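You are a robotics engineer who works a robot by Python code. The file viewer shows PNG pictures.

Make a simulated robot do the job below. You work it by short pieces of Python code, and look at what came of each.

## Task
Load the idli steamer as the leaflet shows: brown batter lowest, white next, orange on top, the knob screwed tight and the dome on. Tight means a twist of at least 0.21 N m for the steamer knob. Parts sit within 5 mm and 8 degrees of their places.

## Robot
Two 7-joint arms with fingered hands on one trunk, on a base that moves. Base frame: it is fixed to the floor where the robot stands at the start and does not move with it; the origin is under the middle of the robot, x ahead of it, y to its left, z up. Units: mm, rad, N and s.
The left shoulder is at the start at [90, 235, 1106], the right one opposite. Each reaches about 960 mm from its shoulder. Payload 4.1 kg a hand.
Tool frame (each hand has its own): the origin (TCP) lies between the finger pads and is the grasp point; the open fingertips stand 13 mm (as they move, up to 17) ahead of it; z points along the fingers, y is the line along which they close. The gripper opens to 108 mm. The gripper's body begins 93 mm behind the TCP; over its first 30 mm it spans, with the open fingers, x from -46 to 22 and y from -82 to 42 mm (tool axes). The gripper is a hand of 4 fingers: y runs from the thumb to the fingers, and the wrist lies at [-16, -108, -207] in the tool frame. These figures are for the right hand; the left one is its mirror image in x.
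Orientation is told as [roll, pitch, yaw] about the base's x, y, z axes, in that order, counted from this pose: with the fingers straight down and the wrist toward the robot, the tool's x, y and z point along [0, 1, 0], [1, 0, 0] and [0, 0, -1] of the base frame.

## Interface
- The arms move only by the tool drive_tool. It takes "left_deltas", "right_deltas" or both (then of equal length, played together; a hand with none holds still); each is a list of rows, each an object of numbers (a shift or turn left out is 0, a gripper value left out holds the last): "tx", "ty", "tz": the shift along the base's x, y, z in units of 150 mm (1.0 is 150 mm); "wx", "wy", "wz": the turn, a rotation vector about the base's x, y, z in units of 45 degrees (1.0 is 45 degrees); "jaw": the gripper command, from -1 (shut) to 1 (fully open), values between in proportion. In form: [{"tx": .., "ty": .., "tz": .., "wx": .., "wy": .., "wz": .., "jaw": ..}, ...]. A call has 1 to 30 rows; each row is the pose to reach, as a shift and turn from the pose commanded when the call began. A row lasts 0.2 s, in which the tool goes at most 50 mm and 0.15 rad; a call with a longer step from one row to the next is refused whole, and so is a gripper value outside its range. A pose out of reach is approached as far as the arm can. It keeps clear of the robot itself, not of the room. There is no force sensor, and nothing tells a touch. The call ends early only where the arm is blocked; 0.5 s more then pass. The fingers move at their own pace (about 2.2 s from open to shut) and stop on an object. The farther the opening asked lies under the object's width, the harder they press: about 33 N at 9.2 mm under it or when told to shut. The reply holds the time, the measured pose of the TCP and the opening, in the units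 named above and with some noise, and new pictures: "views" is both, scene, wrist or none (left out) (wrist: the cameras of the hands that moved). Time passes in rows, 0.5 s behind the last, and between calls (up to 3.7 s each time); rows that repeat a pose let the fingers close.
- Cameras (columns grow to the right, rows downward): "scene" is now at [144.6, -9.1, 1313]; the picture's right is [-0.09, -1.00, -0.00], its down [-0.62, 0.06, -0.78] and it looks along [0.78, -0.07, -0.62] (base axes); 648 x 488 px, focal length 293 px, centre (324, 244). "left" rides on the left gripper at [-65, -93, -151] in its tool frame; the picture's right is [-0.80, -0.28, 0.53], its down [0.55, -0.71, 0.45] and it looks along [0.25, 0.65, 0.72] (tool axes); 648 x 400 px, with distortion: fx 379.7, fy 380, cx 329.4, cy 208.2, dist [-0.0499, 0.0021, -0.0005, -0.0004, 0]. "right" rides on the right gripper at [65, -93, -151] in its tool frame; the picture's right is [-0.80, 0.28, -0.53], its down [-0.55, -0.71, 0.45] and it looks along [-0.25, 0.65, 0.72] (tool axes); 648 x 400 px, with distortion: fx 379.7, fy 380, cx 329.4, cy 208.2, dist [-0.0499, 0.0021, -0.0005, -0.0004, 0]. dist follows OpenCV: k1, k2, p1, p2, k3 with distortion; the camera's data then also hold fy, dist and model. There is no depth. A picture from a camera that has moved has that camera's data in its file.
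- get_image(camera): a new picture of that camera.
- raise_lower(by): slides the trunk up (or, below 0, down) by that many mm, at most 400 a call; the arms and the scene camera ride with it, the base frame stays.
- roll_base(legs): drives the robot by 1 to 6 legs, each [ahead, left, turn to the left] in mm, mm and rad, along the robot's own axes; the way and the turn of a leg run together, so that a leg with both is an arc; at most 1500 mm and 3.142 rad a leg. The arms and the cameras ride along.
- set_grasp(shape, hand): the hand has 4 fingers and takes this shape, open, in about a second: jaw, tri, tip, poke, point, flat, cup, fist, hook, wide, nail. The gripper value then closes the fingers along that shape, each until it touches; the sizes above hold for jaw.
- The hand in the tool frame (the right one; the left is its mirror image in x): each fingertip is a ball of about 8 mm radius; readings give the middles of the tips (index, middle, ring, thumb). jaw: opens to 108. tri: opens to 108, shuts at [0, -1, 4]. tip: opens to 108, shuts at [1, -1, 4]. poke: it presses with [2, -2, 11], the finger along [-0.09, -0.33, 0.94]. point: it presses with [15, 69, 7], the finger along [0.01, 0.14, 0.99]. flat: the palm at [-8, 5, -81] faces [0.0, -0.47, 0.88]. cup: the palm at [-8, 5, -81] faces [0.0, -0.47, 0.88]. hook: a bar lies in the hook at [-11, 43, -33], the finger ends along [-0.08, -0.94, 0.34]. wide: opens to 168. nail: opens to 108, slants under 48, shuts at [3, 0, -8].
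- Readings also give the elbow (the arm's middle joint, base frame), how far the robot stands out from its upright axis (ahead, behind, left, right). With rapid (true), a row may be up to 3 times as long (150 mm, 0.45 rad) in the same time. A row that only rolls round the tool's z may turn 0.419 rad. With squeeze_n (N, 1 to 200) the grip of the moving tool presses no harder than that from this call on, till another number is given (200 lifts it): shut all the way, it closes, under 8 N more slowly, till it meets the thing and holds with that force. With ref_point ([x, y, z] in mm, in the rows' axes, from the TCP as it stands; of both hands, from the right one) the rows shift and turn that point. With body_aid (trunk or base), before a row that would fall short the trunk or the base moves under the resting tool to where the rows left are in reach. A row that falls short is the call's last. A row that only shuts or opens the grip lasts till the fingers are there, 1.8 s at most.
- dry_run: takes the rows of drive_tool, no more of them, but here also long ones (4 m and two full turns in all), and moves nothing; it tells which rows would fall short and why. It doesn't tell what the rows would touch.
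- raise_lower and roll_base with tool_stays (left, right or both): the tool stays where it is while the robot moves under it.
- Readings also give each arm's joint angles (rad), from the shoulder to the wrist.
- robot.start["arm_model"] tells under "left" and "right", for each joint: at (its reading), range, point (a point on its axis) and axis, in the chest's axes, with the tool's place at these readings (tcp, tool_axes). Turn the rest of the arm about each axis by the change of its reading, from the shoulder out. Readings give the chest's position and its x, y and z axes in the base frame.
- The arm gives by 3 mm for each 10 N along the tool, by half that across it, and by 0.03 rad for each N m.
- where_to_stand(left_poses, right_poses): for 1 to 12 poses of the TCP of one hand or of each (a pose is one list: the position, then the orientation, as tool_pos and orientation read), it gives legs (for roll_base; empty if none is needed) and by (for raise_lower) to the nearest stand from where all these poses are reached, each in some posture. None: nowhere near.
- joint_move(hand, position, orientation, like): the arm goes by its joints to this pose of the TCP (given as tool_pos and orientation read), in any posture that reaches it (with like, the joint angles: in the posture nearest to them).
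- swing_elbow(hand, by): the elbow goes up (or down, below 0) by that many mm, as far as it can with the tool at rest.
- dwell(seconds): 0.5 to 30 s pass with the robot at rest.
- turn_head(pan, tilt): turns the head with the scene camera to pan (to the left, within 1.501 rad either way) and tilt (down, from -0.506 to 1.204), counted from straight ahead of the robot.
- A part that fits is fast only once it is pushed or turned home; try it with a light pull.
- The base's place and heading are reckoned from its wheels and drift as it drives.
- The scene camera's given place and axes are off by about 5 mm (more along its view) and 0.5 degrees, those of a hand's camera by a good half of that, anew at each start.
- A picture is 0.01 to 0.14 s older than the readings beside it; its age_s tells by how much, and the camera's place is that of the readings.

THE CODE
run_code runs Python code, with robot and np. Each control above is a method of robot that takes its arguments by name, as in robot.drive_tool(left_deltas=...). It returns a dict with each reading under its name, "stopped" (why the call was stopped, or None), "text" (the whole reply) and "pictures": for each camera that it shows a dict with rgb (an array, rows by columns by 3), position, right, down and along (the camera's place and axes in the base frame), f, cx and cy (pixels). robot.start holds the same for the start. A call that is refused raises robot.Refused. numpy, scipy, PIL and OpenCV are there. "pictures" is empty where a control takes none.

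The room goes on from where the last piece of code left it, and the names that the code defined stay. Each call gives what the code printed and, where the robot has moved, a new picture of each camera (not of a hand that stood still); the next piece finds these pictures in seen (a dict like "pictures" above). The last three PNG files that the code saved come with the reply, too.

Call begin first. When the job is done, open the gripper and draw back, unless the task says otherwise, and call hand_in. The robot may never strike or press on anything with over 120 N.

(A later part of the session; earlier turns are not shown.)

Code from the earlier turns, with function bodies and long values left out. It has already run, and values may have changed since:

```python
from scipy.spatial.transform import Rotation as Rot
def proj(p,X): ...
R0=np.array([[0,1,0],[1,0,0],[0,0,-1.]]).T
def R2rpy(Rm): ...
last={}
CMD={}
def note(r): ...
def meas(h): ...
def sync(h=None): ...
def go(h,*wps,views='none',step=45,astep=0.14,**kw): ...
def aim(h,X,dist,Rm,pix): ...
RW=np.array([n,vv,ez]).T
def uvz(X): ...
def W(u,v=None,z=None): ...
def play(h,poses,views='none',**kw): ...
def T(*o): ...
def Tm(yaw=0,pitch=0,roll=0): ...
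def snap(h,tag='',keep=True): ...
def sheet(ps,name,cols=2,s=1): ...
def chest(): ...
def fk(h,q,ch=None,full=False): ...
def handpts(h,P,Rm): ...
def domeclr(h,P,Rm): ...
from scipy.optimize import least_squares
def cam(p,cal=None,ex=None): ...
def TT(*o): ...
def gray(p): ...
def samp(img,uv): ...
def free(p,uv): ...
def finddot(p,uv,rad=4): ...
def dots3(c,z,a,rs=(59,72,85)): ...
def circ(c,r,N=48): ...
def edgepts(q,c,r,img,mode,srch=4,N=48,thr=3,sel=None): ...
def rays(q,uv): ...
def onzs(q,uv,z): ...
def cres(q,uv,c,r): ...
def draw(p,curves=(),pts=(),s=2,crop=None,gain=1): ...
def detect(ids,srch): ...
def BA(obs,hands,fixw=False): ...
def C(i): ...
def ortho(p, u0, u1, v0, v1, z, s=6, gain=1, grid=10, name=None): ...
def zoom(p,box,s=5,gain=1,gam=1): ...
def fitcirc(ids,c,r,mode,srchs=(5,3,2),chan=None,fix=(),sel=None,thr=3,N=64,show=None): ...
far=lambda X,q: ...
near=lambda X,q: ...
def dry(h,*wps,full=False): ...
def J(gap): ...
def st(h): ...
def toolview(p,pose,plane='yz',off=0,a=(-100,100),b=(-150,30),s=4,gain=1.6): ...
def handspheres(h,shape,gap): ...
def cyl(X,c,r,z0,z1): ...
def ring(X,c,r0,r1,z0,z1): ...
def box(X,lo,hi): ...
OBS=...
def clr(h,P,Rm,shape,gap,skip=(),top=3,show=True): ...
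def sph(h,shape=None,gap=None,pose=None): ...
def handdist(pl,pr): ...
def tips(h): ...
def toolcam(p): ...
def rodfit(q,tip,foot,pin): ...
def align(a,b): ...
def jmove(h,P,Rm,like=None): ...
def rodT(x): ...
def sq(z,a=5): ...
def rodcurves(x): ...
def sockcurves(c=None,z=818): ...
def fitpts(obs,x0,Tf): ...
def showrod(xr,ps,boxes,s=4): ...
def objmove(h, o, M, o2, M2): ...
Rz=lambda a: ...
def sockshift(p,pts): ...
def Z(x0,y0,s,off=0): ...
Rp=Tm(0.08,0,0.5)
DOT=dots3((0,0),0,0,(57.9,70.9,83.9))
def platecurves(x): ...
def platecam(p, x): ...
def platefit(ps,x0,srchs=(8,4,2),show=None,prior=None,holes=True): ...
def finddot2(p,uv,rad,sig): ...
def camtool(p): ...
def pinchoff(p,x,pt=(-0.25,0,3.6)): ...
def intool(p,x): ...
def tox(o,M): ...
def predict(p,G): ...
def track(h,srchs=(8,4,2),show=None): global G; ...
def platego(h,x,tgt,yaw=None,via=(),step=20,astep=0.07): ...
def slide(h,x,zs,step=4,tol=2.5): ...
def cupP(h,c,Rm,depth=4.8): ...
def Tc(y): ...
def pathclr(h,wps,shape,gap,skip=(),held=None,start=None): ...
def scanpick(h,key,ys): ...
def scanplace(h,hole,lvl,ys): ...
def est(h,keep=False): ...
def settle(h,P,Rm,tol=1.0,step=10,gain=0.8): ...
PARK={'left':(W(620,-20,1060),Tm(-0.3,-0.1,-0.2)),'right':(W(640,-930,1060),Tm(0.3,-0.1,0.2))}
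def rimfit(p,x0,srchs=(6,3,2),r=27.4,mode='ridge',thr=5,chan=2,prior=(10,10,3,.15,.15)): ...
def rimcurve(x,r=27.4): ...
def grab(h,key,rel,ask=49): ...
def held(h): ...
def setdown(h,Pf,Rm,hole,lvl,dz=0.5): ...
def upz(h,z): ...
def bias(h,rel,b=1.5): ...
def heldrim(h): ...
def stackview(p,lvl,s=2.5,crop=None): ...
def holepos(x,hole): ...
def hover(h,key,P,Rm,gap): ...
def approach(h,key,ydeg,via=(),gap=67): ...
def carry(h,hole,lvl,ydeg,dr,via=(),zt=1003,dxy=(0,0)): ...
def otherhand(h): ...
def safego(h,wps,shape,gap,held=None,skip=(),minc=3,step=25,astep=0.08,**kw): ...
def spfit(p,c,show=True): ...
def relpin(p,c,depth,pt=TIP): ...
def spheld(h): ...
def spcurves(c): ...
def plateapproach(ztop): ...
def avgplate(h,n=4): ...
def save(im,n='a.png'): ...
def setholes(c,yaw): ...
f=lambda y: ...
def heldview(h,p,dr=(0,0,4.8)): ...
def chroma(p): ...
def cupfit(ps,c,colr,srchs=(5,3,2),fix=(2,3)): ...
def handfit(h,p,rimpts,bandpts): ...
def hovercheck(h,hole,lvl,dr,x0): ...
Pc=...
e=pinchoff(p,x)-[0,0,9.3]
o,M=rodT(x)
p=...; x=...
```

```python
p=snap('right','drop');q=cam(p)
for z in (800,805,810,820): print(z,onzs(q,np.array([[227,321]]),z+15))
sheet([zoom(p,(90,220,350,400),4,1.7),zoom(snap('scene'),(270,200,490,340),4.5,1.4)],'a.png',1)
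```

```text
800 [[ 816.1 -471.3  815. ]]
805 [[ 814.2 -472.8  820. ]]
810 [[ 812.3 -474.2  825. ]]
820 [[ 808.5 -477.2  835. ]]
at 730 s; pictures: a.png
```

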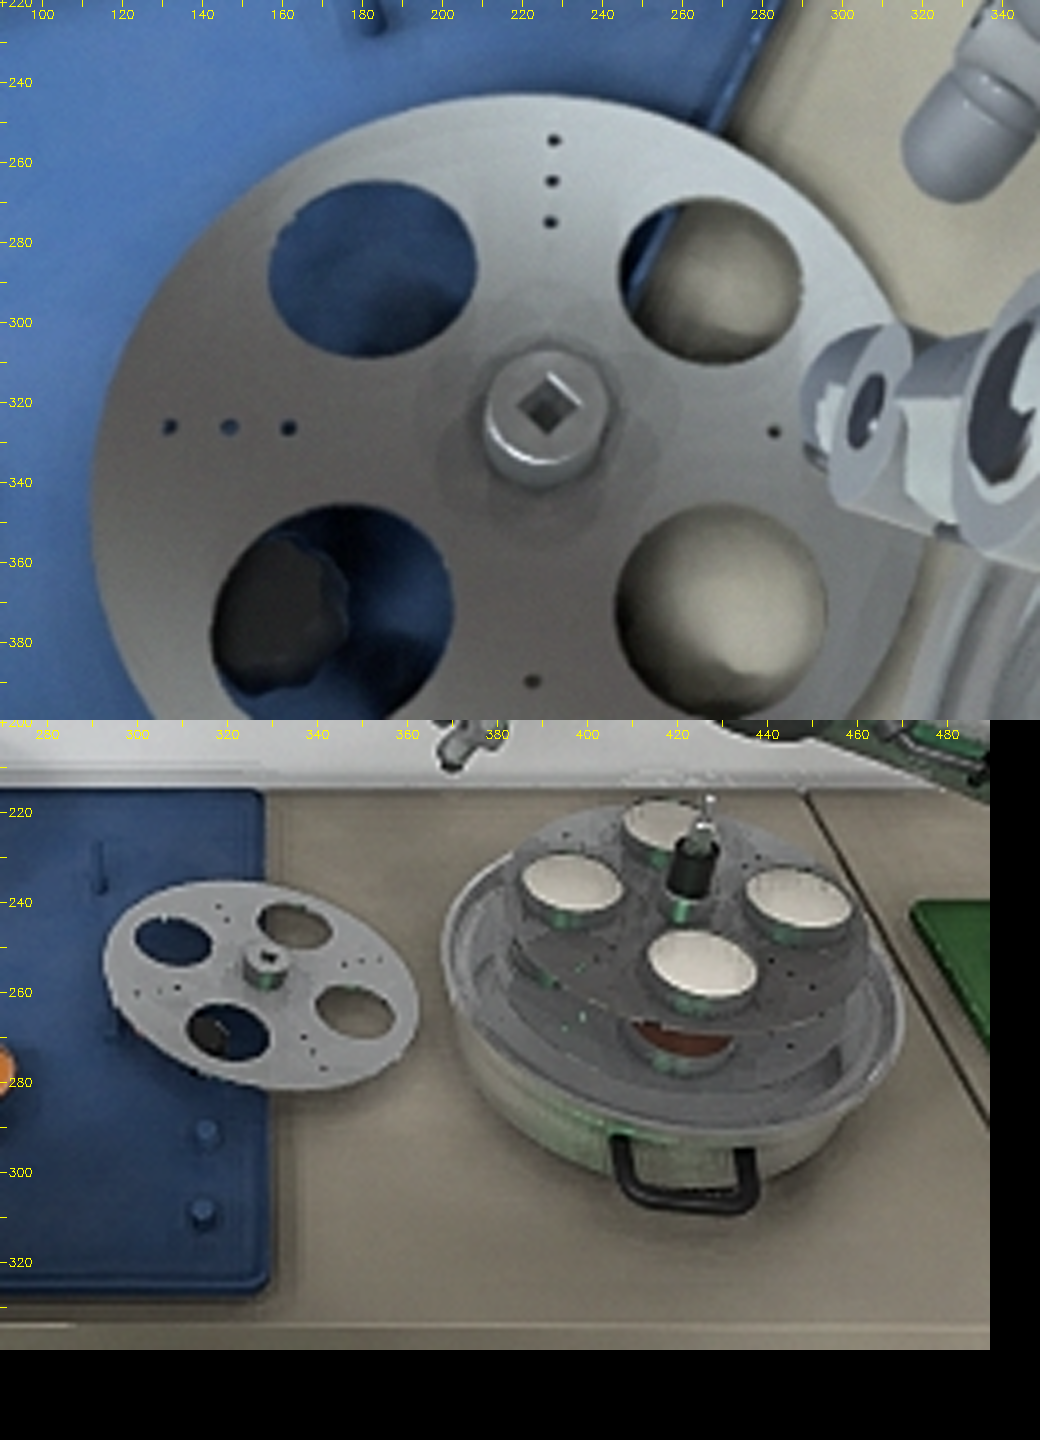

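```python
print(np.round(DOT,1))
obs=np.array([(227,275),(227.5,264.7),(228,254.5),(161.7,326.5),(147,326.2),(132,326),(222.6,389.7),(283,327.3)])
rad=np.sort(np.unique(np.round(np.linalg.norm(DOT[:,:2],axis=1),2)));print(rad)
def dp(k,i): a=np.pi/4+k*np.pi/2;return [rad[i]*np.cos(a),rad[i]*np.sin(a),0]
Mdl=np.array([dp(0,0),dp(0,1),dp(0,2),dp(1,0),dp(1,1),dp(1,2),dp(2,0),dp(3,0)])
s=least_squares(lambda y:(proj(platecam(p,y),Mdl)-obs).ravel(),[815,-472,802,0.1,0.1,-0.3],x_scale=[1,1,1,.01,.01,.01]);print(s.x[:3],np.degrees(s.x[3:]),np.abs(s.fun).max())
xq=platefit([p],s.x,(4,2),show='a.png')
```

```text
[[ 40.9  40.9   0. ]
 [ 50.1  50.1   0. ]
 [ 59.3  59.3   0. ]
 [-40.9  40.9   0. ]
 [-50.1  50.1   0. ]
 [-59.3  59.3   0. ]
 [-40.9 -40.9   0. ]
 [-50.1 -50.1   0. ]
 [-59.3 -59.3   0. ]
 [ 40.9 -40.9   0. ]
 [ 50.1 -50.1   0. ]
 [ 59.3 -59.3   0. ]]
[57.9 70.9 83.9]
[ 814.7 -468.4  801.9] [ 11.3   2.8 -21.3] 0.2518606175223681
plate [ 814.6 -468.5  802.1] [ 10.9   3.  -21.3] dots [6] edges [75] res 0.01
at 730 s; pictures: a.png
```

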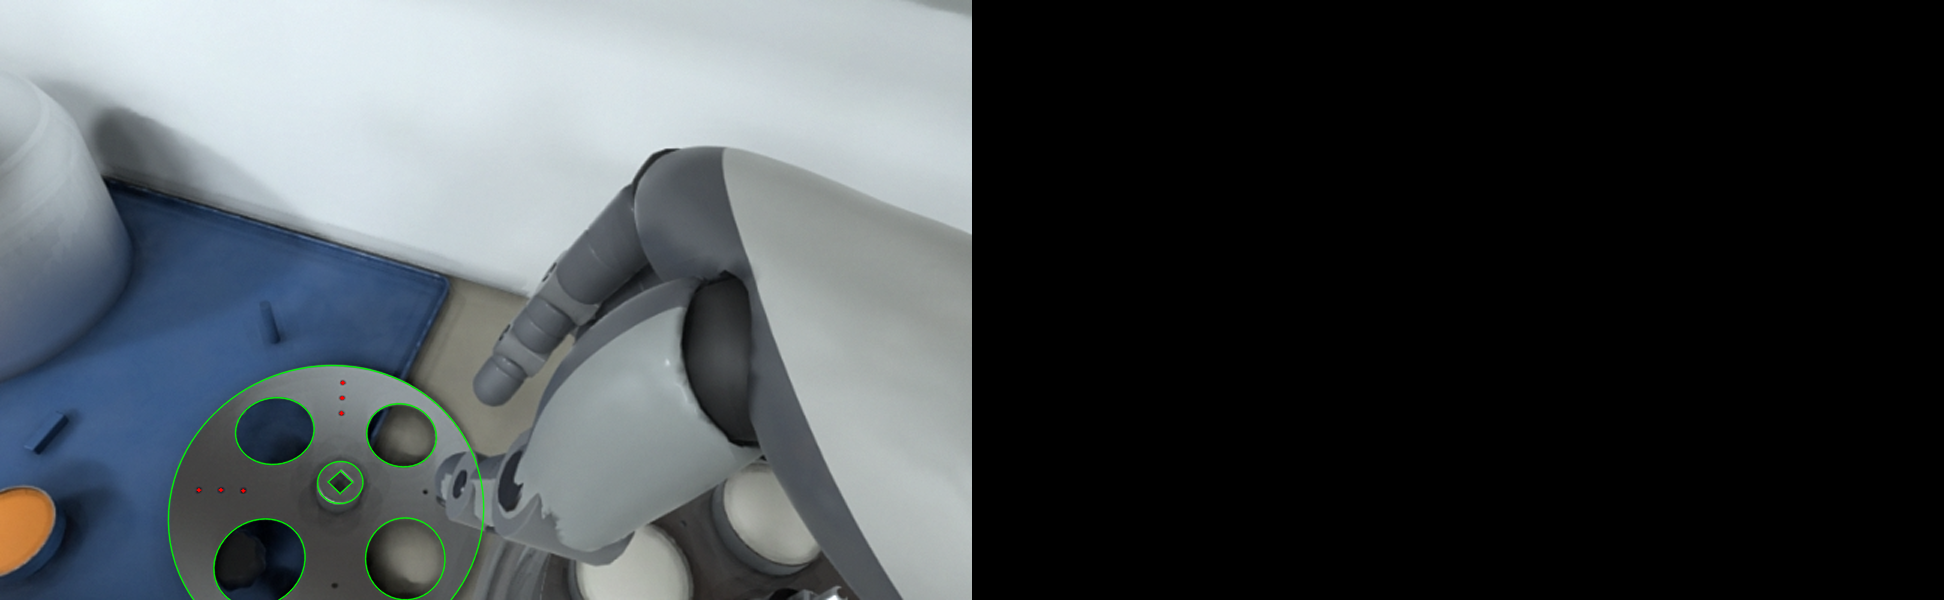

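```python
o,M=rodT(xq)
for k in 'FLNR': print(k,holepos(xq,k))
print('knob in plate frame',M.T@(np.array([754,-437.6,811])-o))
for y in (-48,-44,44,48): print(y,o+M@[0,y,0])
safego('right',[(W(740,-520,1010),Tc(np.radians(30)))],'tip',20)
note(robot.set_grasp(shape='tri',hand='right'))
for g in (84,78,72):
    go('right',(None,None,J(g)));note(robot.dwell(seconds=0.5));print(g,last['right_finger_gap'],last['right_fingertips'])
def webpose(h,x,rel,depth=5.0):
    o,M=rodT(x);Rm=RW@M@Rot.from_euler('z',rel).as_matrix()@R0
    pt=np.array([-1.8 if h=='right' else 1.8,-1.5,3.0-depth]);return W(o)-Rm@pt,Rm
for h,rel_ in (('right',np.radians(90)),('left',np.radians(-90))):
    P,Rm=webpose(h,xq,rel_);print(h,uvz(P));clr(h,P,Rm,'tri',82,skip=('floor',),top=5)
```

```text
F [ 871.3 -490.   794.9]
L [ 837.1 -412.6  811.7]
N [ 758.  -447.   809.2]
R [ 792.2 -524.4  792.5]
knob in plate frame [-68.2   7.4  -0.2]
-48 [ 797.  -512.5  794.5]
-44 [ 798.5 -508.8  795.1]
44 [ 830.8 -428.1  809. ]
48 [ 832.3 -424.5  809.7]
path clr [('shelf', 102.4), ('c1L', 112.0), ('rod', 112.8)]
every row is in reach
84 82.9 [[9.5, 48.5, 4.7], [-10.1, 48.3, 5.0], [-27.1, -6.7, -58.8], [-5.8, -50.3, 2.5]]
78 76.3 [[8.9, 47.1, 4.3], [-9.8, 46.5, 4.1], [-26.5, -8.0, -60.5], [-4.9, -47.9, 2.2]]
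72 71.2 [[8.9, 44.8, 4.1], [-10.0, 43.7, 3.6], [-26.5, -8.0, -60.5], [-6.0, -42.7, 3.3]]
right [ 813.4 -466.1  800.6]
[('c1L', 20.2), ('p2', 23.1), ('rod', 30.6), ('s2', 36.5), ('pot', 38.3)]
left [ 812.3 -468.8  800.1]
[('pot', 22.1), ('p1', 53.8), ('knob', 55.2), ('c0L', 63.1), ('p2', 69.7)]
at 738 s; pictures: scene, right
```

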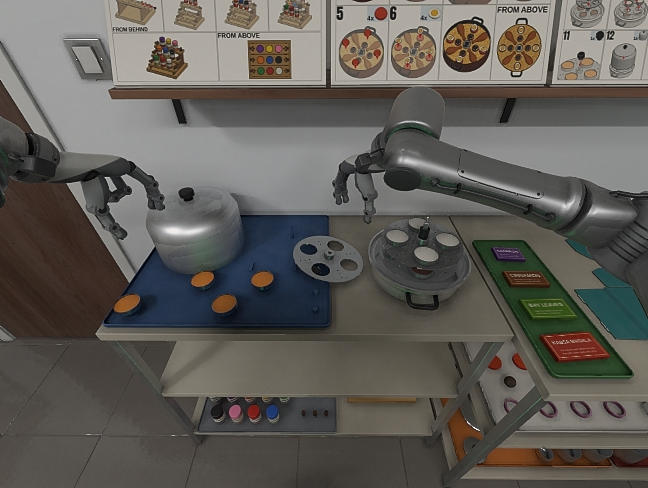

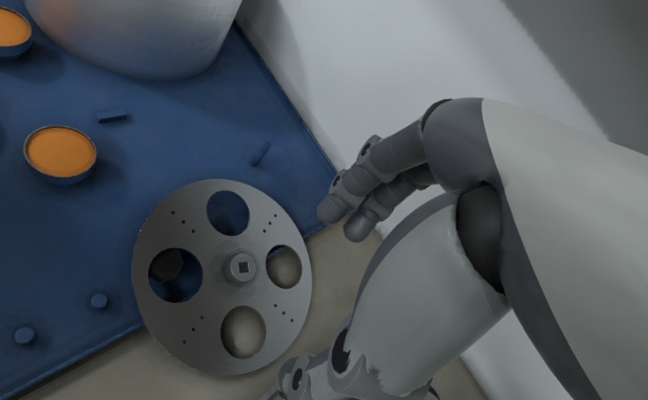

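```python
safego('right',[(W(700,-600,1050),Tc(np.radians(30))),PARK['right']],'tri',72);st('right')
OBS['pl3']=lambda X:cyl((X-rodT(xq)[0])@rodT(xq)[1],(0,0),99,-3,0)
def webpose(h,x,rel,depth=5.5,pitch=0.0):
    # depth: of the two fingertip centres under the plate's top
    o,M=rodT(x);Rm=RW@M@Rot.from_euler('z',rel).as_matrix()@Rot.from_euler('y',pitch).as_matrix()@R0
    F=np.array([0.5 if h=='left' else -0.5,46.7,4.0]);tgt=o+M@(Rot.from_euler('z',rel).as_matrix()@[46.7,0,-depth])
    return W(tgt)-Rm@F,Rm
for pit in (-0.03,0.03):
    P,Rm=webpose('left',xq,np.radians(-90+3),5.8,pit);o,M=rodT(xq)
    print(pit,[np.round(M.T@(uvz(P+Rm@np.array(t))-o),1) for t in ([-9,46.7,4],[10,46.7,4],[5.5,-43.8,3])],[np.round(uvz(P+Rm@np.array(t))[2],1) for t in ([-9,46.7,4],[10,46.7,4],[5.5,-43.8,3])])
```

```text
path clr [('rod', 90.9), ('shelf', 106.9), ('s2', 119.6)]
every row is in reach
right uvz [ 640.7 -929.4 1059.9] err [ 0.7  0.6 -0.1] rot [ 0.1 -0.   0.1] gap 71.2 q [0.67, 1.83, -0.53, 1.93, 2.0, -0.84, 0.11] elb [  192. -1062.  1242.]
-0.03 [array([ -7. , -47.1,  -5.8]), array([ 11.9, -46.1,  -5.8]), array([ 2.7, 44. , -7.5])] [np.float64(789.8), np.float64(787.7), np.float64(801.3)]
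0.03 [array([ -7. , -47.1,  -5.8]), array([ 11.9, -46.1,  -5.8]), array([ 2.7, 43.9, -2.1])] [np.float64(789.8), np.float64(787.7), np.float64(806.6)]
at 743 s; pictures: scene, right
```

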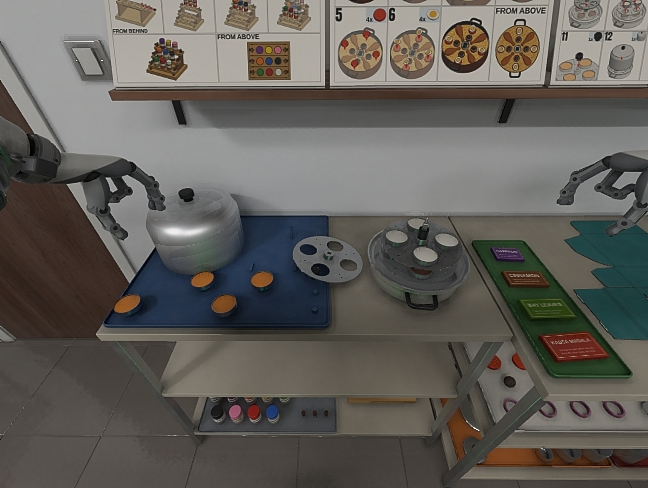

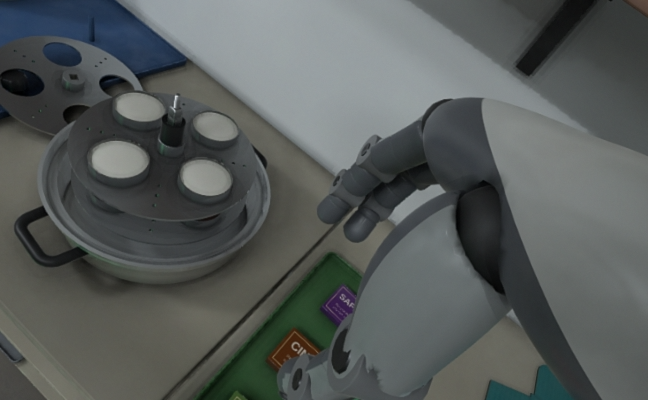

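```python
def webpose(x,depth=5.5,pitch=-0.03,rel=np.radians(-87)):
    o,M=rodT(x);Rm=RW@M@Rot.from_euler('z',rel).as_matrix()@Rot.from_euler('y',pitch).as_matrix()@R0
    return W(o+M@[0,-46.7,-depth])-Rm@np.array([0.5,46.7,4.0]),Rm
P,Rw=webpose(xq);o,M=rodT(xq);nq=W(M[:,2])
print([np.round(M.T@(uvz(P+Rw@np.array(t))-o),1) for t in ([-9,46.7,4],[10,46.7,4],[5.5,-43.8,3])])
go('left',(None,None,J(84)))
safego('left',[(W(680,-330,1000),Tc(np.radians(-70))),(W(760,-470,940),Rw),(P+nq*90,Rw)],'tri',84);st('left')
safego('left',[(P+nq*40,Rw)],'tri',84,step=12);st('left')
p=snap('left','plate');x=platefit([p],xq,(8,4,2),show='a.png')
```

```text
[array([ -9.5, -47.2,  -5.5]), array([  9.5, -46.2,  -5.5]), array([ 0.3, 43.9, -7.2])]
path clr [('shelf', -9.3), ('pot', 43.2), ('p2', 47.7)]
Traceback (most recent call last):
  File "code161", line 7, in <module>
    safego('left',[(W(680,-330,1000),Tc(np.radians(-70))),(W(760,-470,940),Rw),(P+nq*90,Rw)],'tri',84);st('left')
    ~~~~~~^^^^^^^^^^^^^^^^^^^^^^^^^^^^^^^^^^^^^^^^^^^^^^^^^^^^^^^^^^^^^^^^^^^^^^^^^^^^^^^^^^^^^^^^^^^^
  File "code92", line 13, in safego
    assert o[0][1]>=minc,'path too close'
           ^^^^^^^^^^^^^
AssertionError: path too close
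at 744 s; pictures: scene, left
```

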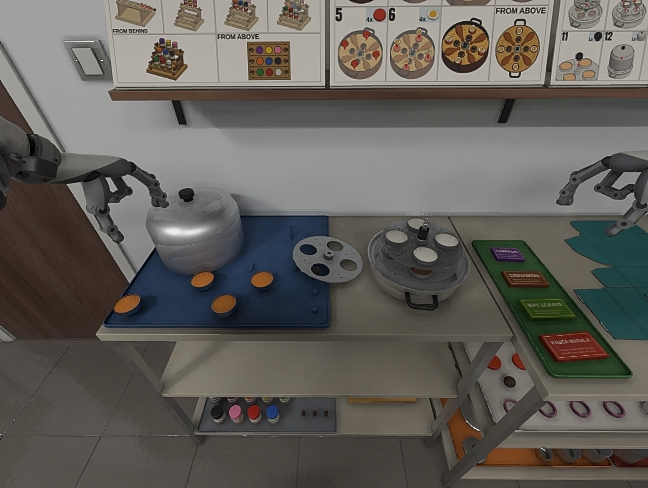

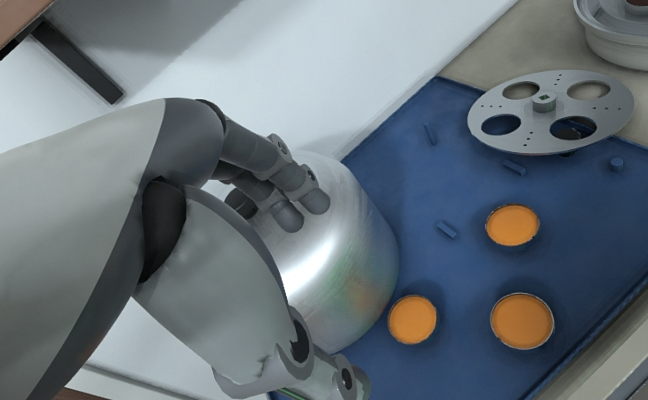

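```python
safego('left',[(W(660,-330,970),Tc(np.radians(-60))),(W(720,-440,900),Tc(np.radians(-95))),(P+nq*70,Rw)],'tri',84,minc=15);st('left')
safego('left',[(P+nq*40,Rw)],'tri',84,step=12);st('left')
p=snap('left','plate');x=platefit([p],xq,(8,4,2),show='a.png')
```

```text
path clr [('pot', 32.5), ('p2', 44.6), ('shelf', 48.1)]
left hand would fall short: row 3 (row 3: the arm is stretched; short by 9.0 mm and 0.017 rad; no clear posture reaches the last pose from here; it does with the base 100.0 mm ahead and 0.0 to the left; it does with the tool turned by [0.349, -0.384, -0.087] rad about the base axes; with body_aid the robot looks for a place from which the rows are in reach)
Traceback (most recent call last):
  File "code162", line 1, in <module>
    safego('left',[(W(660,-330,970),Tc(np.radians(-60))),(W(720,-440,900),Tc(np.radians(-95))),(P+nq*70,Rw)],'tri',84,minc=15);st('left')
    ~~~~~~^^^^^^^^^^^^^^^^^^^^^^^^^^^^^^^^^^^^^^^^^^^^^^^^^^^^^^^^^^^^^^^^^^^^^^^^^^^^^^^^^^^^^^^^^^^^^^^^^^^^^^^^^^^^^^^^^^^^
  File "code92", line 14, in safego
    assert dry(h,*wps),'out of reach'
           ~~~^^^^^^^^
AssertionError: out of reach
at 744 s; pictures: scene
```

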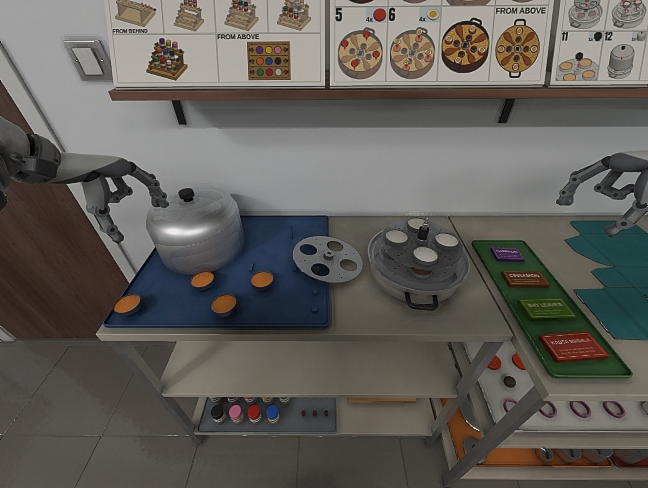

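```python
def webpose(x,depth=6.0,pitch=0.045,rel=np.radians(87)):
    # right hand; depth of the thumb tip centre under the plate's top
    o,M=rodT(x);Rm=RW@M@Rot.from_euler('z',rel).as_matrix()@Rot.from_euler('y',pitch).as_matrix()@R0
    return W(o+M@[0,-44.3,-depth])-Rm@np.array([-5.5,-44.3,3.0]),Rm
for pit in (-0.045,0,0.045):
    P,Rw=webpose(xq,6.0,pit);o,M=rodT(xq);T=([9,46,4.2],[-10,46,4],[-5.5,-44.3,3])
    print(pit,[np.round(M.T@(uvz(P+Rw@np.array(t))-o),1) for t in T],[float(np.round(uvz(P+Rw@np.array(t))[2],1)) for t in T],'wrist',uvz(P+Rw@[-16,-108,-207]));clr('right',P,Rw,'tri',82,skip=('floor','pl3'),top=5)
P,Rw=webpose(xq);nq=W(M[:,2])
dry('right',(W(700,-600,1050),Tc(np.radians(40))),(P+[0,0,130],Rw),(P,Rw))
```

```text
-0.045 [array([-9.8, 46.6, -3.1]), array([ 9.2, 45.6, -2.9]), array([  0. , -44.3,  -6. ])] [807.5, 805.3, 789.2] wrist [ 787.9 -616.9  979.7]
[('c1L', 12.1), ('p2', 16.5), ('rod', 20.6), ('s2', 26.1), ('pot', 35.6)]
0 [array([-9.8, 46.6, -7.2]), array([ 9.2, 45.6, -7. ]), array([  0. , -44.3,  -6. ])] [803.5, 801.3, 789.2] wrist [ 792.  -609.1  984.1]
[('c1L', 18.7), ('p2', 22.0), ('rod', 29.7), ('s2', 35.6), ('pot', 38.0)]
0.045 [array([ -9.8,  46.5, -11.3]), array([  9.2,  45.5, -11.1]), array([  0. , -44.3,  -6. ])] [799.5, 797.3, 789.2] wrist [ 796.  -601.   988.2]
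[('c1L', 25.4), ('p2', 27.6), ('rod', 39.1), ('pot', 40.5), ('s2', 45.0)]
every row is in reach
at 744 s; pictures: scene
```

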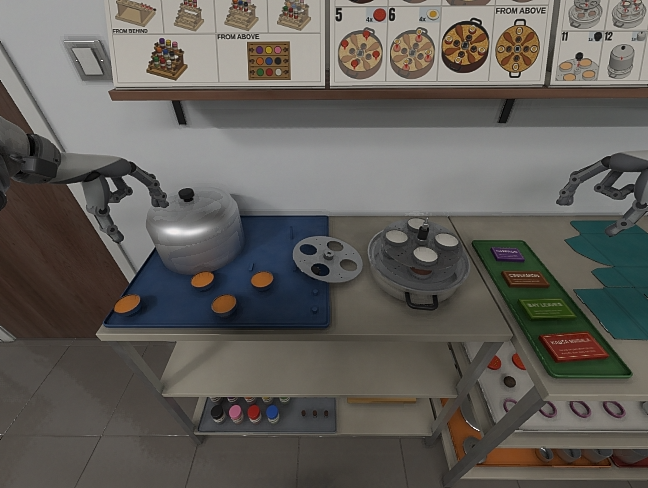

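```python
r=note(robot.raise_lower(by=70,tool_stays='both'));print(r['stopped'],last['chest position']);st('right');st('left');sync()
go('right',(None,None,J(84)))
safego('right',[(W(690,-620,1040),Tc(np.radians(45))),(W(760,-500,960),Rw),(P+nq*60+W(0,8,0),Rw)],'tri',84,minc=12);st('right')
def foreclr(h,dP=np.zeros(3)):
    Pm,Rm=meas(h);wr=uvz(Pm+dP+Rm@np.array([16 if h=='left' else -16,-108,-207]));el=uvz(np.array(last[h+'_elbow'])+dP*0.5)
    X=np.array([wr+(el-wr)*t for t in np.linspace(0,1,40)])
    print('forearm axis',wr.round(),el.round(),[(k,round(v,1)) for k,v in sorted({k:float(f(X).min()) for k,f in OBS.items()}.items(),key=lambda t:t[1])[:4]])
foreclr('right');foreclr('right',P-CMD['right'][0])
p=snap('right','plate');x=platefit([p],xq,(8,4,2))
sheet([draw(p,platecurves(x),[],1.4,gain=1.3),zoom(snap('scene'),(270,150,520,350),3,1.4)],'a.png')
```

```text
None [200.2, -416.5, 1198.7]
right uvz [ 639.5 -928.9 1058.8] err [-0.5  1.1 -1.2] rot [0.1 0.1 0.2] gap 71.2 q [0.58, 1.81, -0.61, 1.97, 1.92, -0.68, 0.1] elb [  192. -1066.  1294.]
left uvz [ 641.3 -128.6 1056.4] err [-0.9 -1.6 -1.3] rot [ 0.1 -0.  -0.1] gap 84.7 q [1.72, 1.73, -1.89, 2.33, 1.09, -0.58, 0.98] elb [ 250.  131. 1335.]
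path clr [('pl3', 38.8), ('pot', 44.7), ('floor', 53.9)]
every row is in reach
right uvz [ 817.1 -470.2  857.8] err [ 2.5 -0.7  1.4] rot [ 0.1  0.4 -0. ] gap 83.4 q [1.09, 0.49, -0.95, 1.22, 1.54, -0.95, -0.41] elb [ 504. -789. 1076.]
forearm axis [ 803. -606. 1048.] [ 504. -789. 1076.] [('rod', 109.6), ('s2', 135.7), ('c1L', 149.0), ('c1N', 156.1)]
forearm axis [ 800. -602.  989.] [ 502. -787. 1046.] [('rod', 76.5), ('c1L', 90.7), ('s2', 91.8), ('p2', 101.7)]
plate [ 813.8 -467.5  802. ] [ 11.7   3.2 -21.3] dots [5] edges [27] res 0.07
at 752 s; pictures: scene, right, a.png
```

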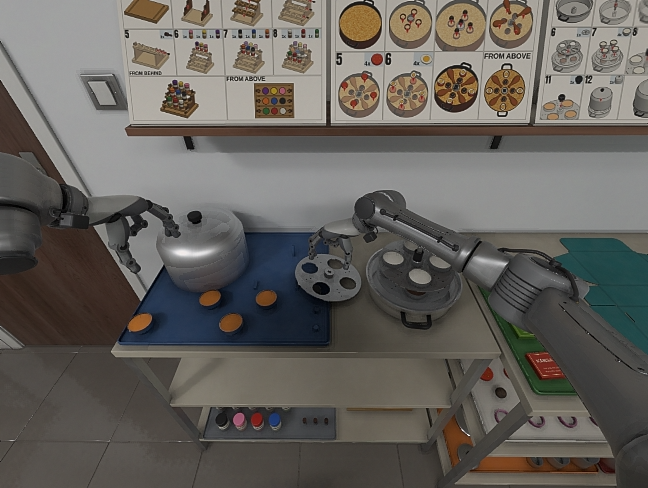

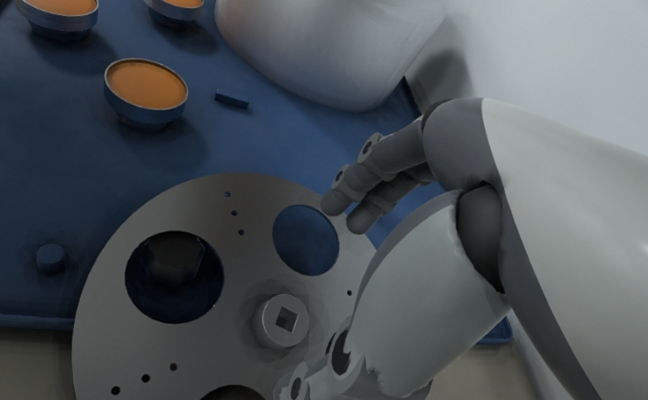

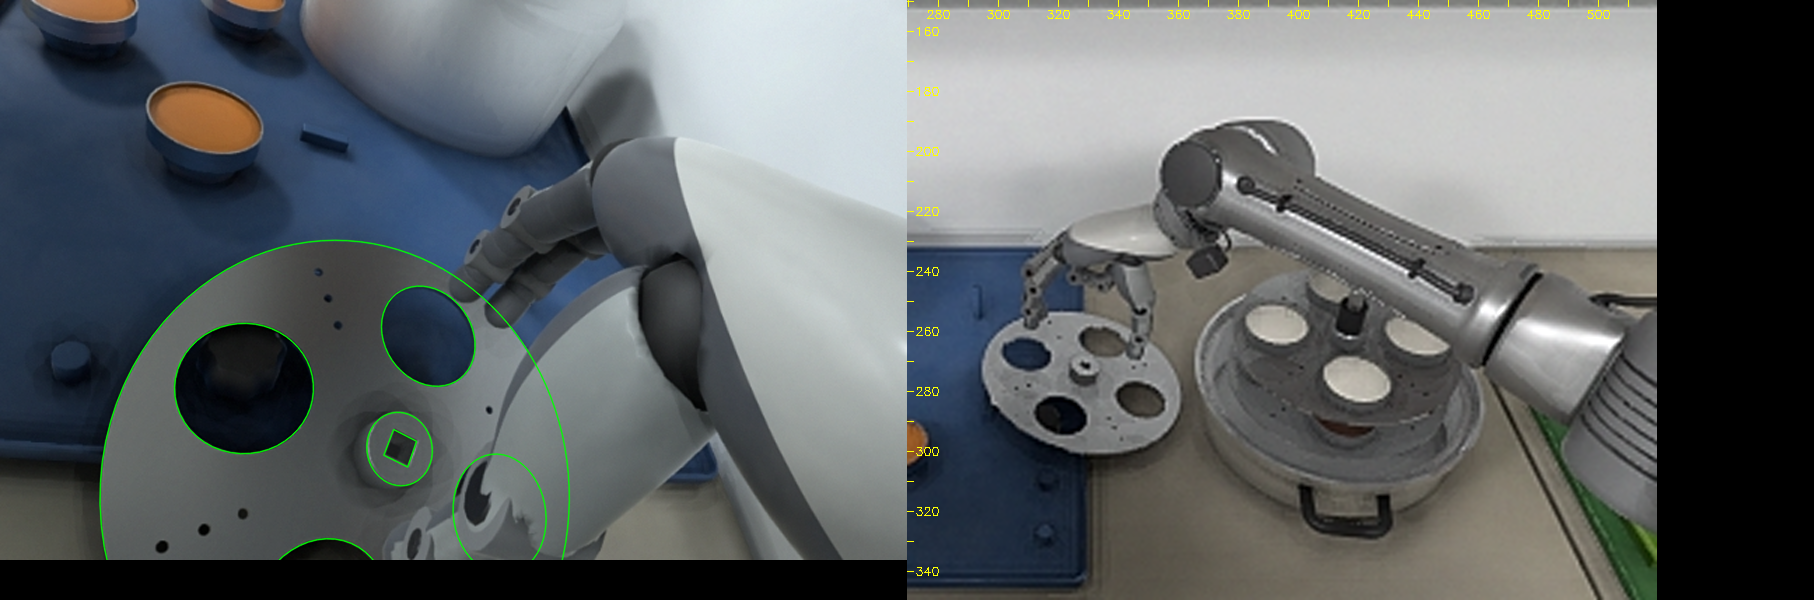

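```python
RL=Tm(-0.45,-0.55);PL=aim('left',W(790,-590,910),430,RL,(470,170));print(uvz(PL))
safego('left',[(PL,RL)],'tri',84,minc=25);st('left')
p=snap('right','plate');x=platefit([p],x,(4,2))
def webgo(p,x,depth=6.0):
    # command that puts the hand at the web pose, corrected by the picture's own tool pose
    Pd,Rd=webpose(x,depth);Pt,Rt=camtool(p);return CMD['right'][0]+(Pd-W(Pt)),Rd
Pg,Rd=webgo(p,x);print(uvz(Pg-CMD['right'][0]),np.degrees(Rot.from_matrix(Rd@Rw.T).as_rotvec()))
safego('right',[(Pg+nq*20,Rw)],'tri',84,step=8,skip=('pl3',));st('right');foreclr('right')
p=snap('right','plate');x=platefit([p],x,(6,4,2));pl=snap('left','side')
sheet([draw(p,platecurves(x),[],1.4,gain=1.3),draw(pl,[],[],1.4,gain=1.3)],'a.png')
```

```text
[ 623.6 -390.3  998. ]
path clr [('hand', 115.9), ('dome', 136.7), ('shelf', 167.3)]
every row is in reach
left uvz [ 625.  -390.4 1000.3] err [ 1.4 -0.1  2.3] rot [-0.1 -0.2 -0.3] gap 84.8 q [1.23, 1.08, -1.7, 2.44, -0.21, -1.16, 1.8] elb [ 442.   42. 1188.]
plate [ 813.8 -467.8  802.7] [ 11.    3.1 -21.4] dots [5] edges [44] res 0.02
[ -6.9   4.9 -59.1] [-0.   0.1 -0. ]
path clr [('floor', 14.4), ('c1L', 38.1), ('pot', 39.6)]
every row is in reach
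right uvz [ 810.1 -467.9  817.7] err [1.3 0.6 0.8] rot [ 0.1  0.4 -0. ] gap 83.4 q [1.06, 0.47, -0.98, 1.19, 1.54, -0.9, -0.44] elb [ 501. -784. 1054.]
forearm axis [ 796. -603. 1008.] [ 501. -784. 1054.] [('rod', 86.6), ('s2', 105.8), ('c1L', 109.0), ('p2', 120.4)]
plate [ 813.4 -468.   803.9] [ 11.3   3.4 -21.4] dots [6] edges [40] res 0.07
at 757 s; pictures: scene, right, left, a.png
```

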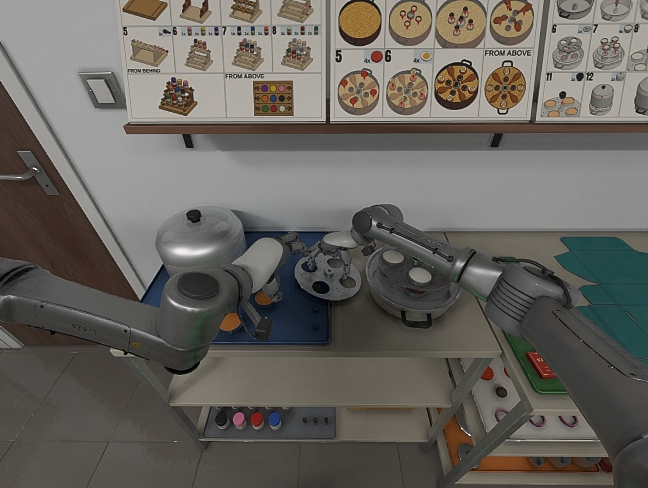

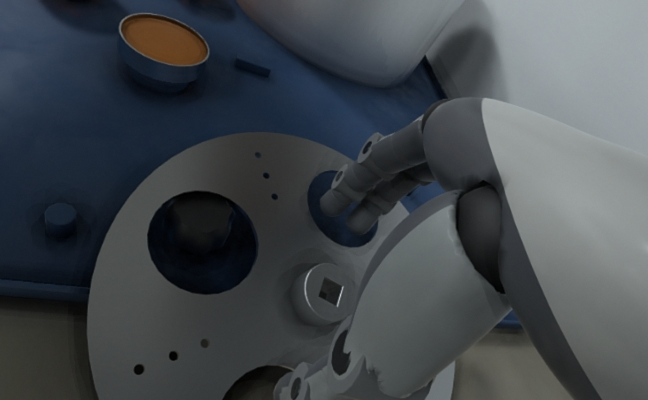

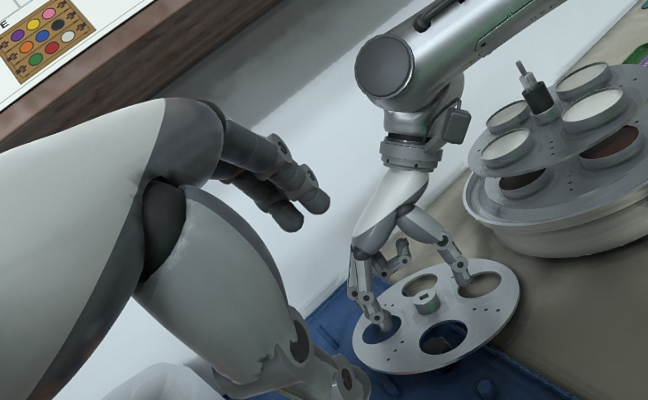

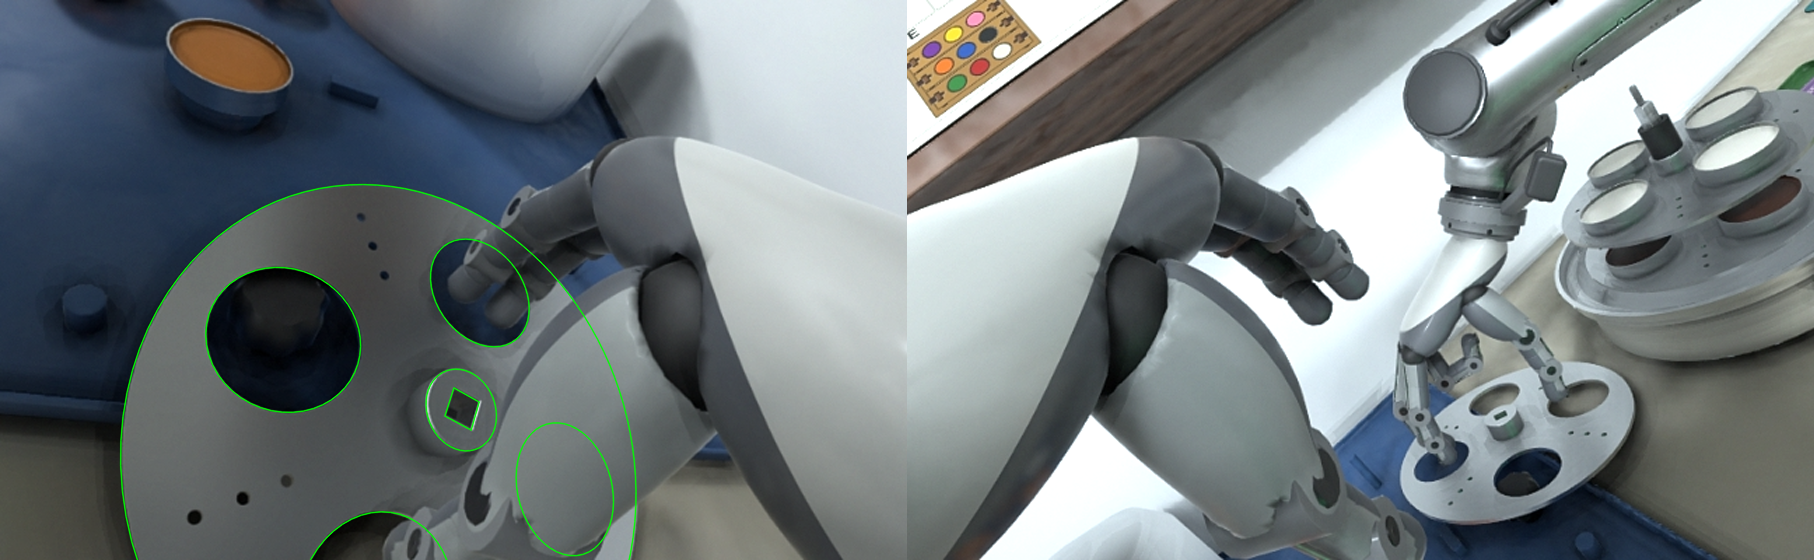

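```python
def tipsin(p,x,h='right'):
    Pt,Rt=camtool(p);o,M=rodT(x);T=np.array([M.T@(Pt+Rt@np.array(t)-o) for t in np.array(last[h+'_fingertips'])[[0,1,3]]]);print('tips in plate',np.round(T,1).tolist(),'gap',last[h+'_finger_gap']);return T
tipsin(p,x)
Pg,Rd=webgo(p,x);print(uvz(Pg-CMD['right'][0]))
go('right',(Pg+nq*9,Rw),step=4);go('right',(Pg+nq*2,Rw,J(80)),step=2);note(robot.dwell(seconds=0.5));st('right')
p=snap('right','plate');x=platefit([p],x,(6,4,2));T=tipsin(p,x);pl=snap('left','side')
sheet([draw(p,platecurves(x),[],1.4,gain=1.3),zoom(pl,(330,200,560,400),2.8,1.3)],'a.png')
```

```text
tips in plate [[-9.6, 51.1, 7.9], [8.0, 49.8, 8.0], [-1.6, -47.9, 14.0]] gap 83.4
[ -0.7   2.8 -19.4]
right uvz [ 809.1 -467.3  800. ] err [ 0.9 -1.3  0.5] rot [ 0.1  0.4 -0. ] gap 80.4 q [1.04, 0.45, -0.99, 1.16, 1.53, -0.89, -0.47] elb [ 501. -778. 1047.]
plate [ 812.7 -466.9  801.3] [ 11.3   3.5 -21.3] dots [6] edges [38] res 0.07
tips in plate [[-10.2, 48.2, -9.5], [9.8, 47.5, -8.9], [-1.3, -48.0, -3.4]] gap 80.4
at 760 s; pictures: scene, right, a.png
```

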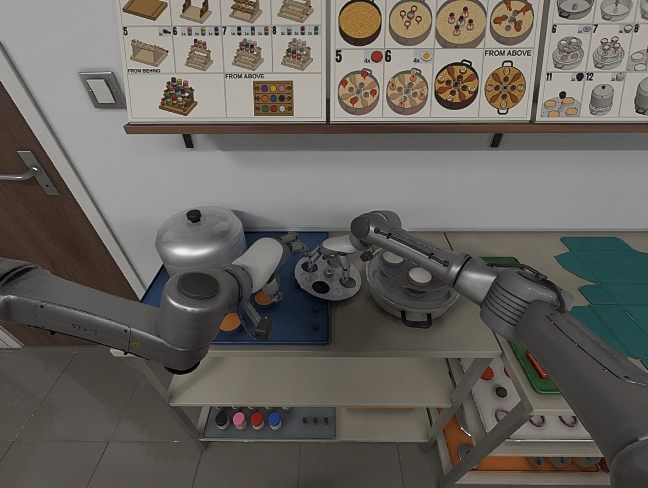

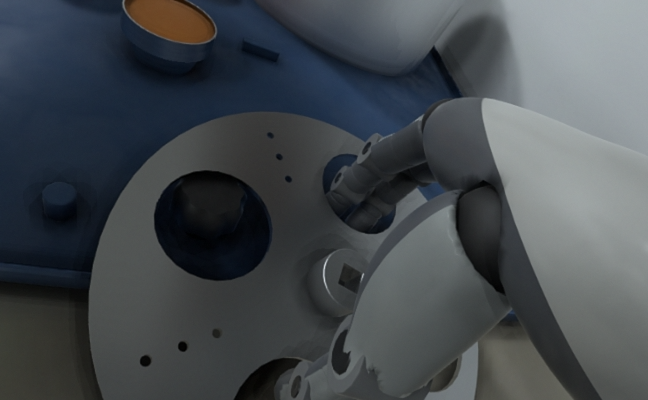

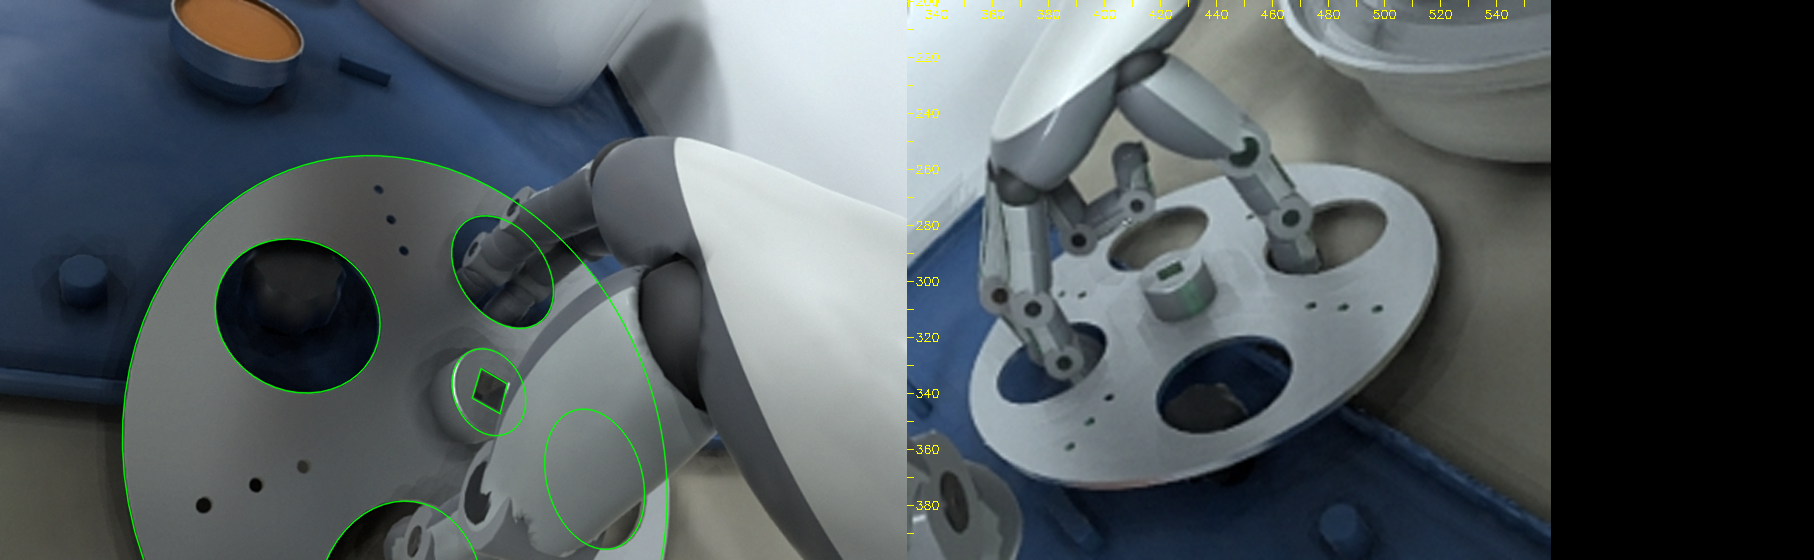

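```python
go('right',(CMD['right'][0]-nq*1.5,Rw,J(76)));go('right',(CMD['right'][0]-nq*1.4,Rw))
p=snap('right','plate');x=platefit([p],x,(6,4,2));T=tipsin(p,x)
go('right',(None,None,J(66)));note(robot.dwell(seconds=1.0));st('right')
p=snap('right','plate');x=platefit([p],x,(6,4,2));T=tipsin(p,x);G=intool(p,x);pl=snap('left','side')
sheet([draw(p,platecurves(x),[],1.4,gain=1.3),zoom(pl,(330,200,560,400),2.8,1.3)],'a.png')
```

```text
plate [ 812.5 -466.8  802.7] [ 11.2   3.3 -21.6] dots [6] edges [32] res 0.08
tips in plate [[-9.7, 44.2, -11.2], [9.0, 44.5, -11.9], [-0.4, -47.6, -6.5]] gap 75.5
right uvz [ 808.4 -465.7  796.1] err [ 0.3 -0.3 -0.5] rot [-0.   0.6 -0.1] gap 63.4 q [1.04, 0.44, -0.99, 1.15, 1.53, -0.89, -0.47] elb [ 500. -773. 1046.]
plate [ 810.6 -463.4  805.1] [ 12.9  -0.2 -19.7] dots [6] edges [41] res 0.07
tips in plate [[-5.8, 36.6, -14.6], [10.9, 33.3, -16.3], [-0.2, -44.0, -6.5]] gap 63.4
at 764 s; pictures: scene, right, a.png
```

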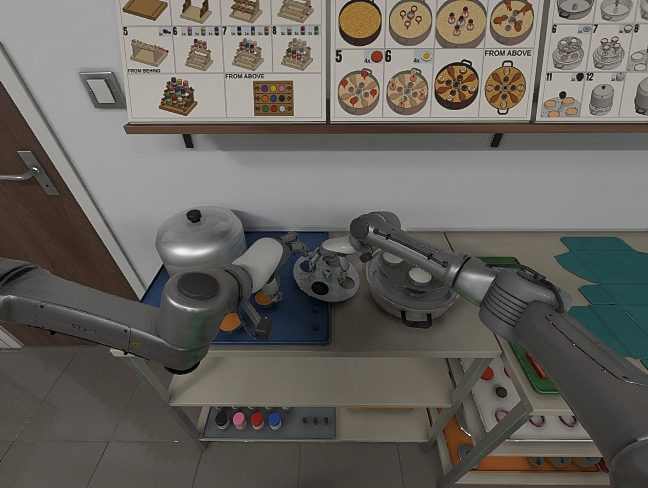

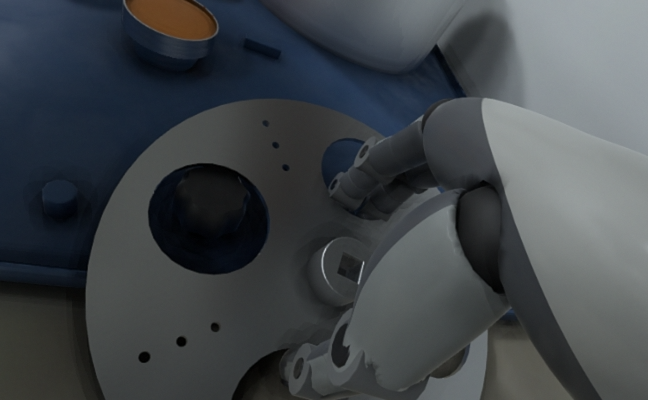

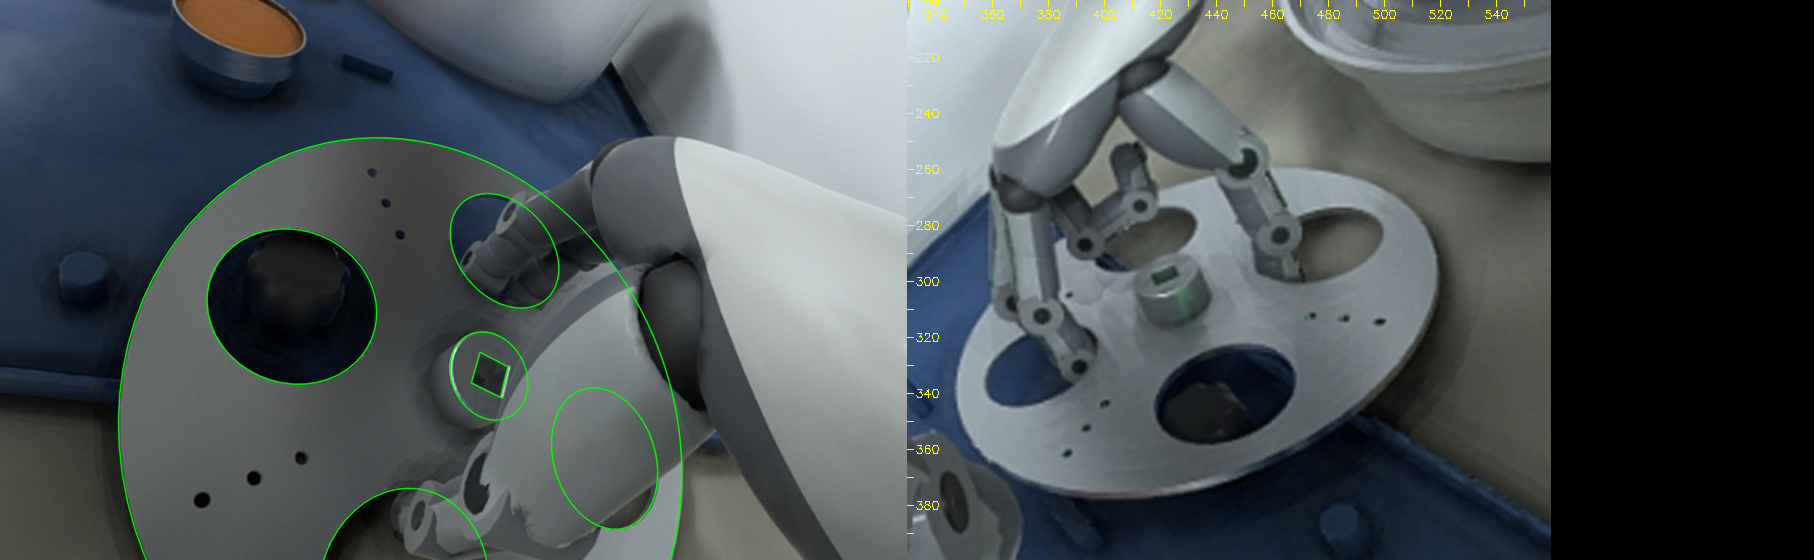

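```python
go('right',(None,None,J(58)));note(robot.dwell(seconds=1.0))
p=snap('right','plate');x=platefit([p],x,(8,4,2));T=tipsin(p,x);G=intool(p,x)
go('right',(CMD['right'][0]+W(0,0,15),Rw),step=3);st('right');p,x=track('right');T=tipsin(p,x)
note(robot.dwell(seconds=1.5));p,x=track('right');T=tipsin(p,x);pl=snap('left','side')
sheet([draw(p,platecurves(x),[],1.4,gain=1.3),zoom(pl,(330,200,560,400),2.8,1.3)],'a.png')
```

```text
plate [ 809.9 -463.7  806.5] [ 13.5  -2.2 -19.8] dots [6] edges [35] res 0.07
tips in plate [[-5.1, 34.5, -16.6], [11.4, 30.9, -18.0], [0.8, -42.1, -6.8]] gap 58.7
right uvz [ 809.7 -467.   812.4] err [ 1.7 -1.6  0.8] rot [ 0.1  0.5 -0.2] gap 57.7 q [1.05, 0.46, -0.98, 1.18, 1.53, -0.9, -0.44] elb [ 500. -782. 1051.]
plate [ 810.3 -463.9  821.6] [ 15.4  -0.6 -19.4] dots [6] edges [16] res 0.09
   slip [-0.  -0.1 -0.3] [-0.9  2.1 -0.4] pinch [  0.4  -4.5 -12.3]
tips in plate [[-4.9, 32.7, -17.6], [12.2, 29.6, -19.0], [0.9, -42.1, -6.2]] gap 57.7
plate [ 810.4 -464.   821.7] [ 15.3  -1.  -19.6] dots [6] edges [16] res 0.09
   slip [-0.1 -0.  -0.3] [-0.1 -0.4  0.2] pinch [  0.2  -4.5 -12.6]
tips in plate [[-5.7, 33.3, -18.6], [11.8, 30.1, -18.2], [0.9, -42.2, -6.5]] gap 58.5
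at 769 s; pictures: scene, right, a.png
```

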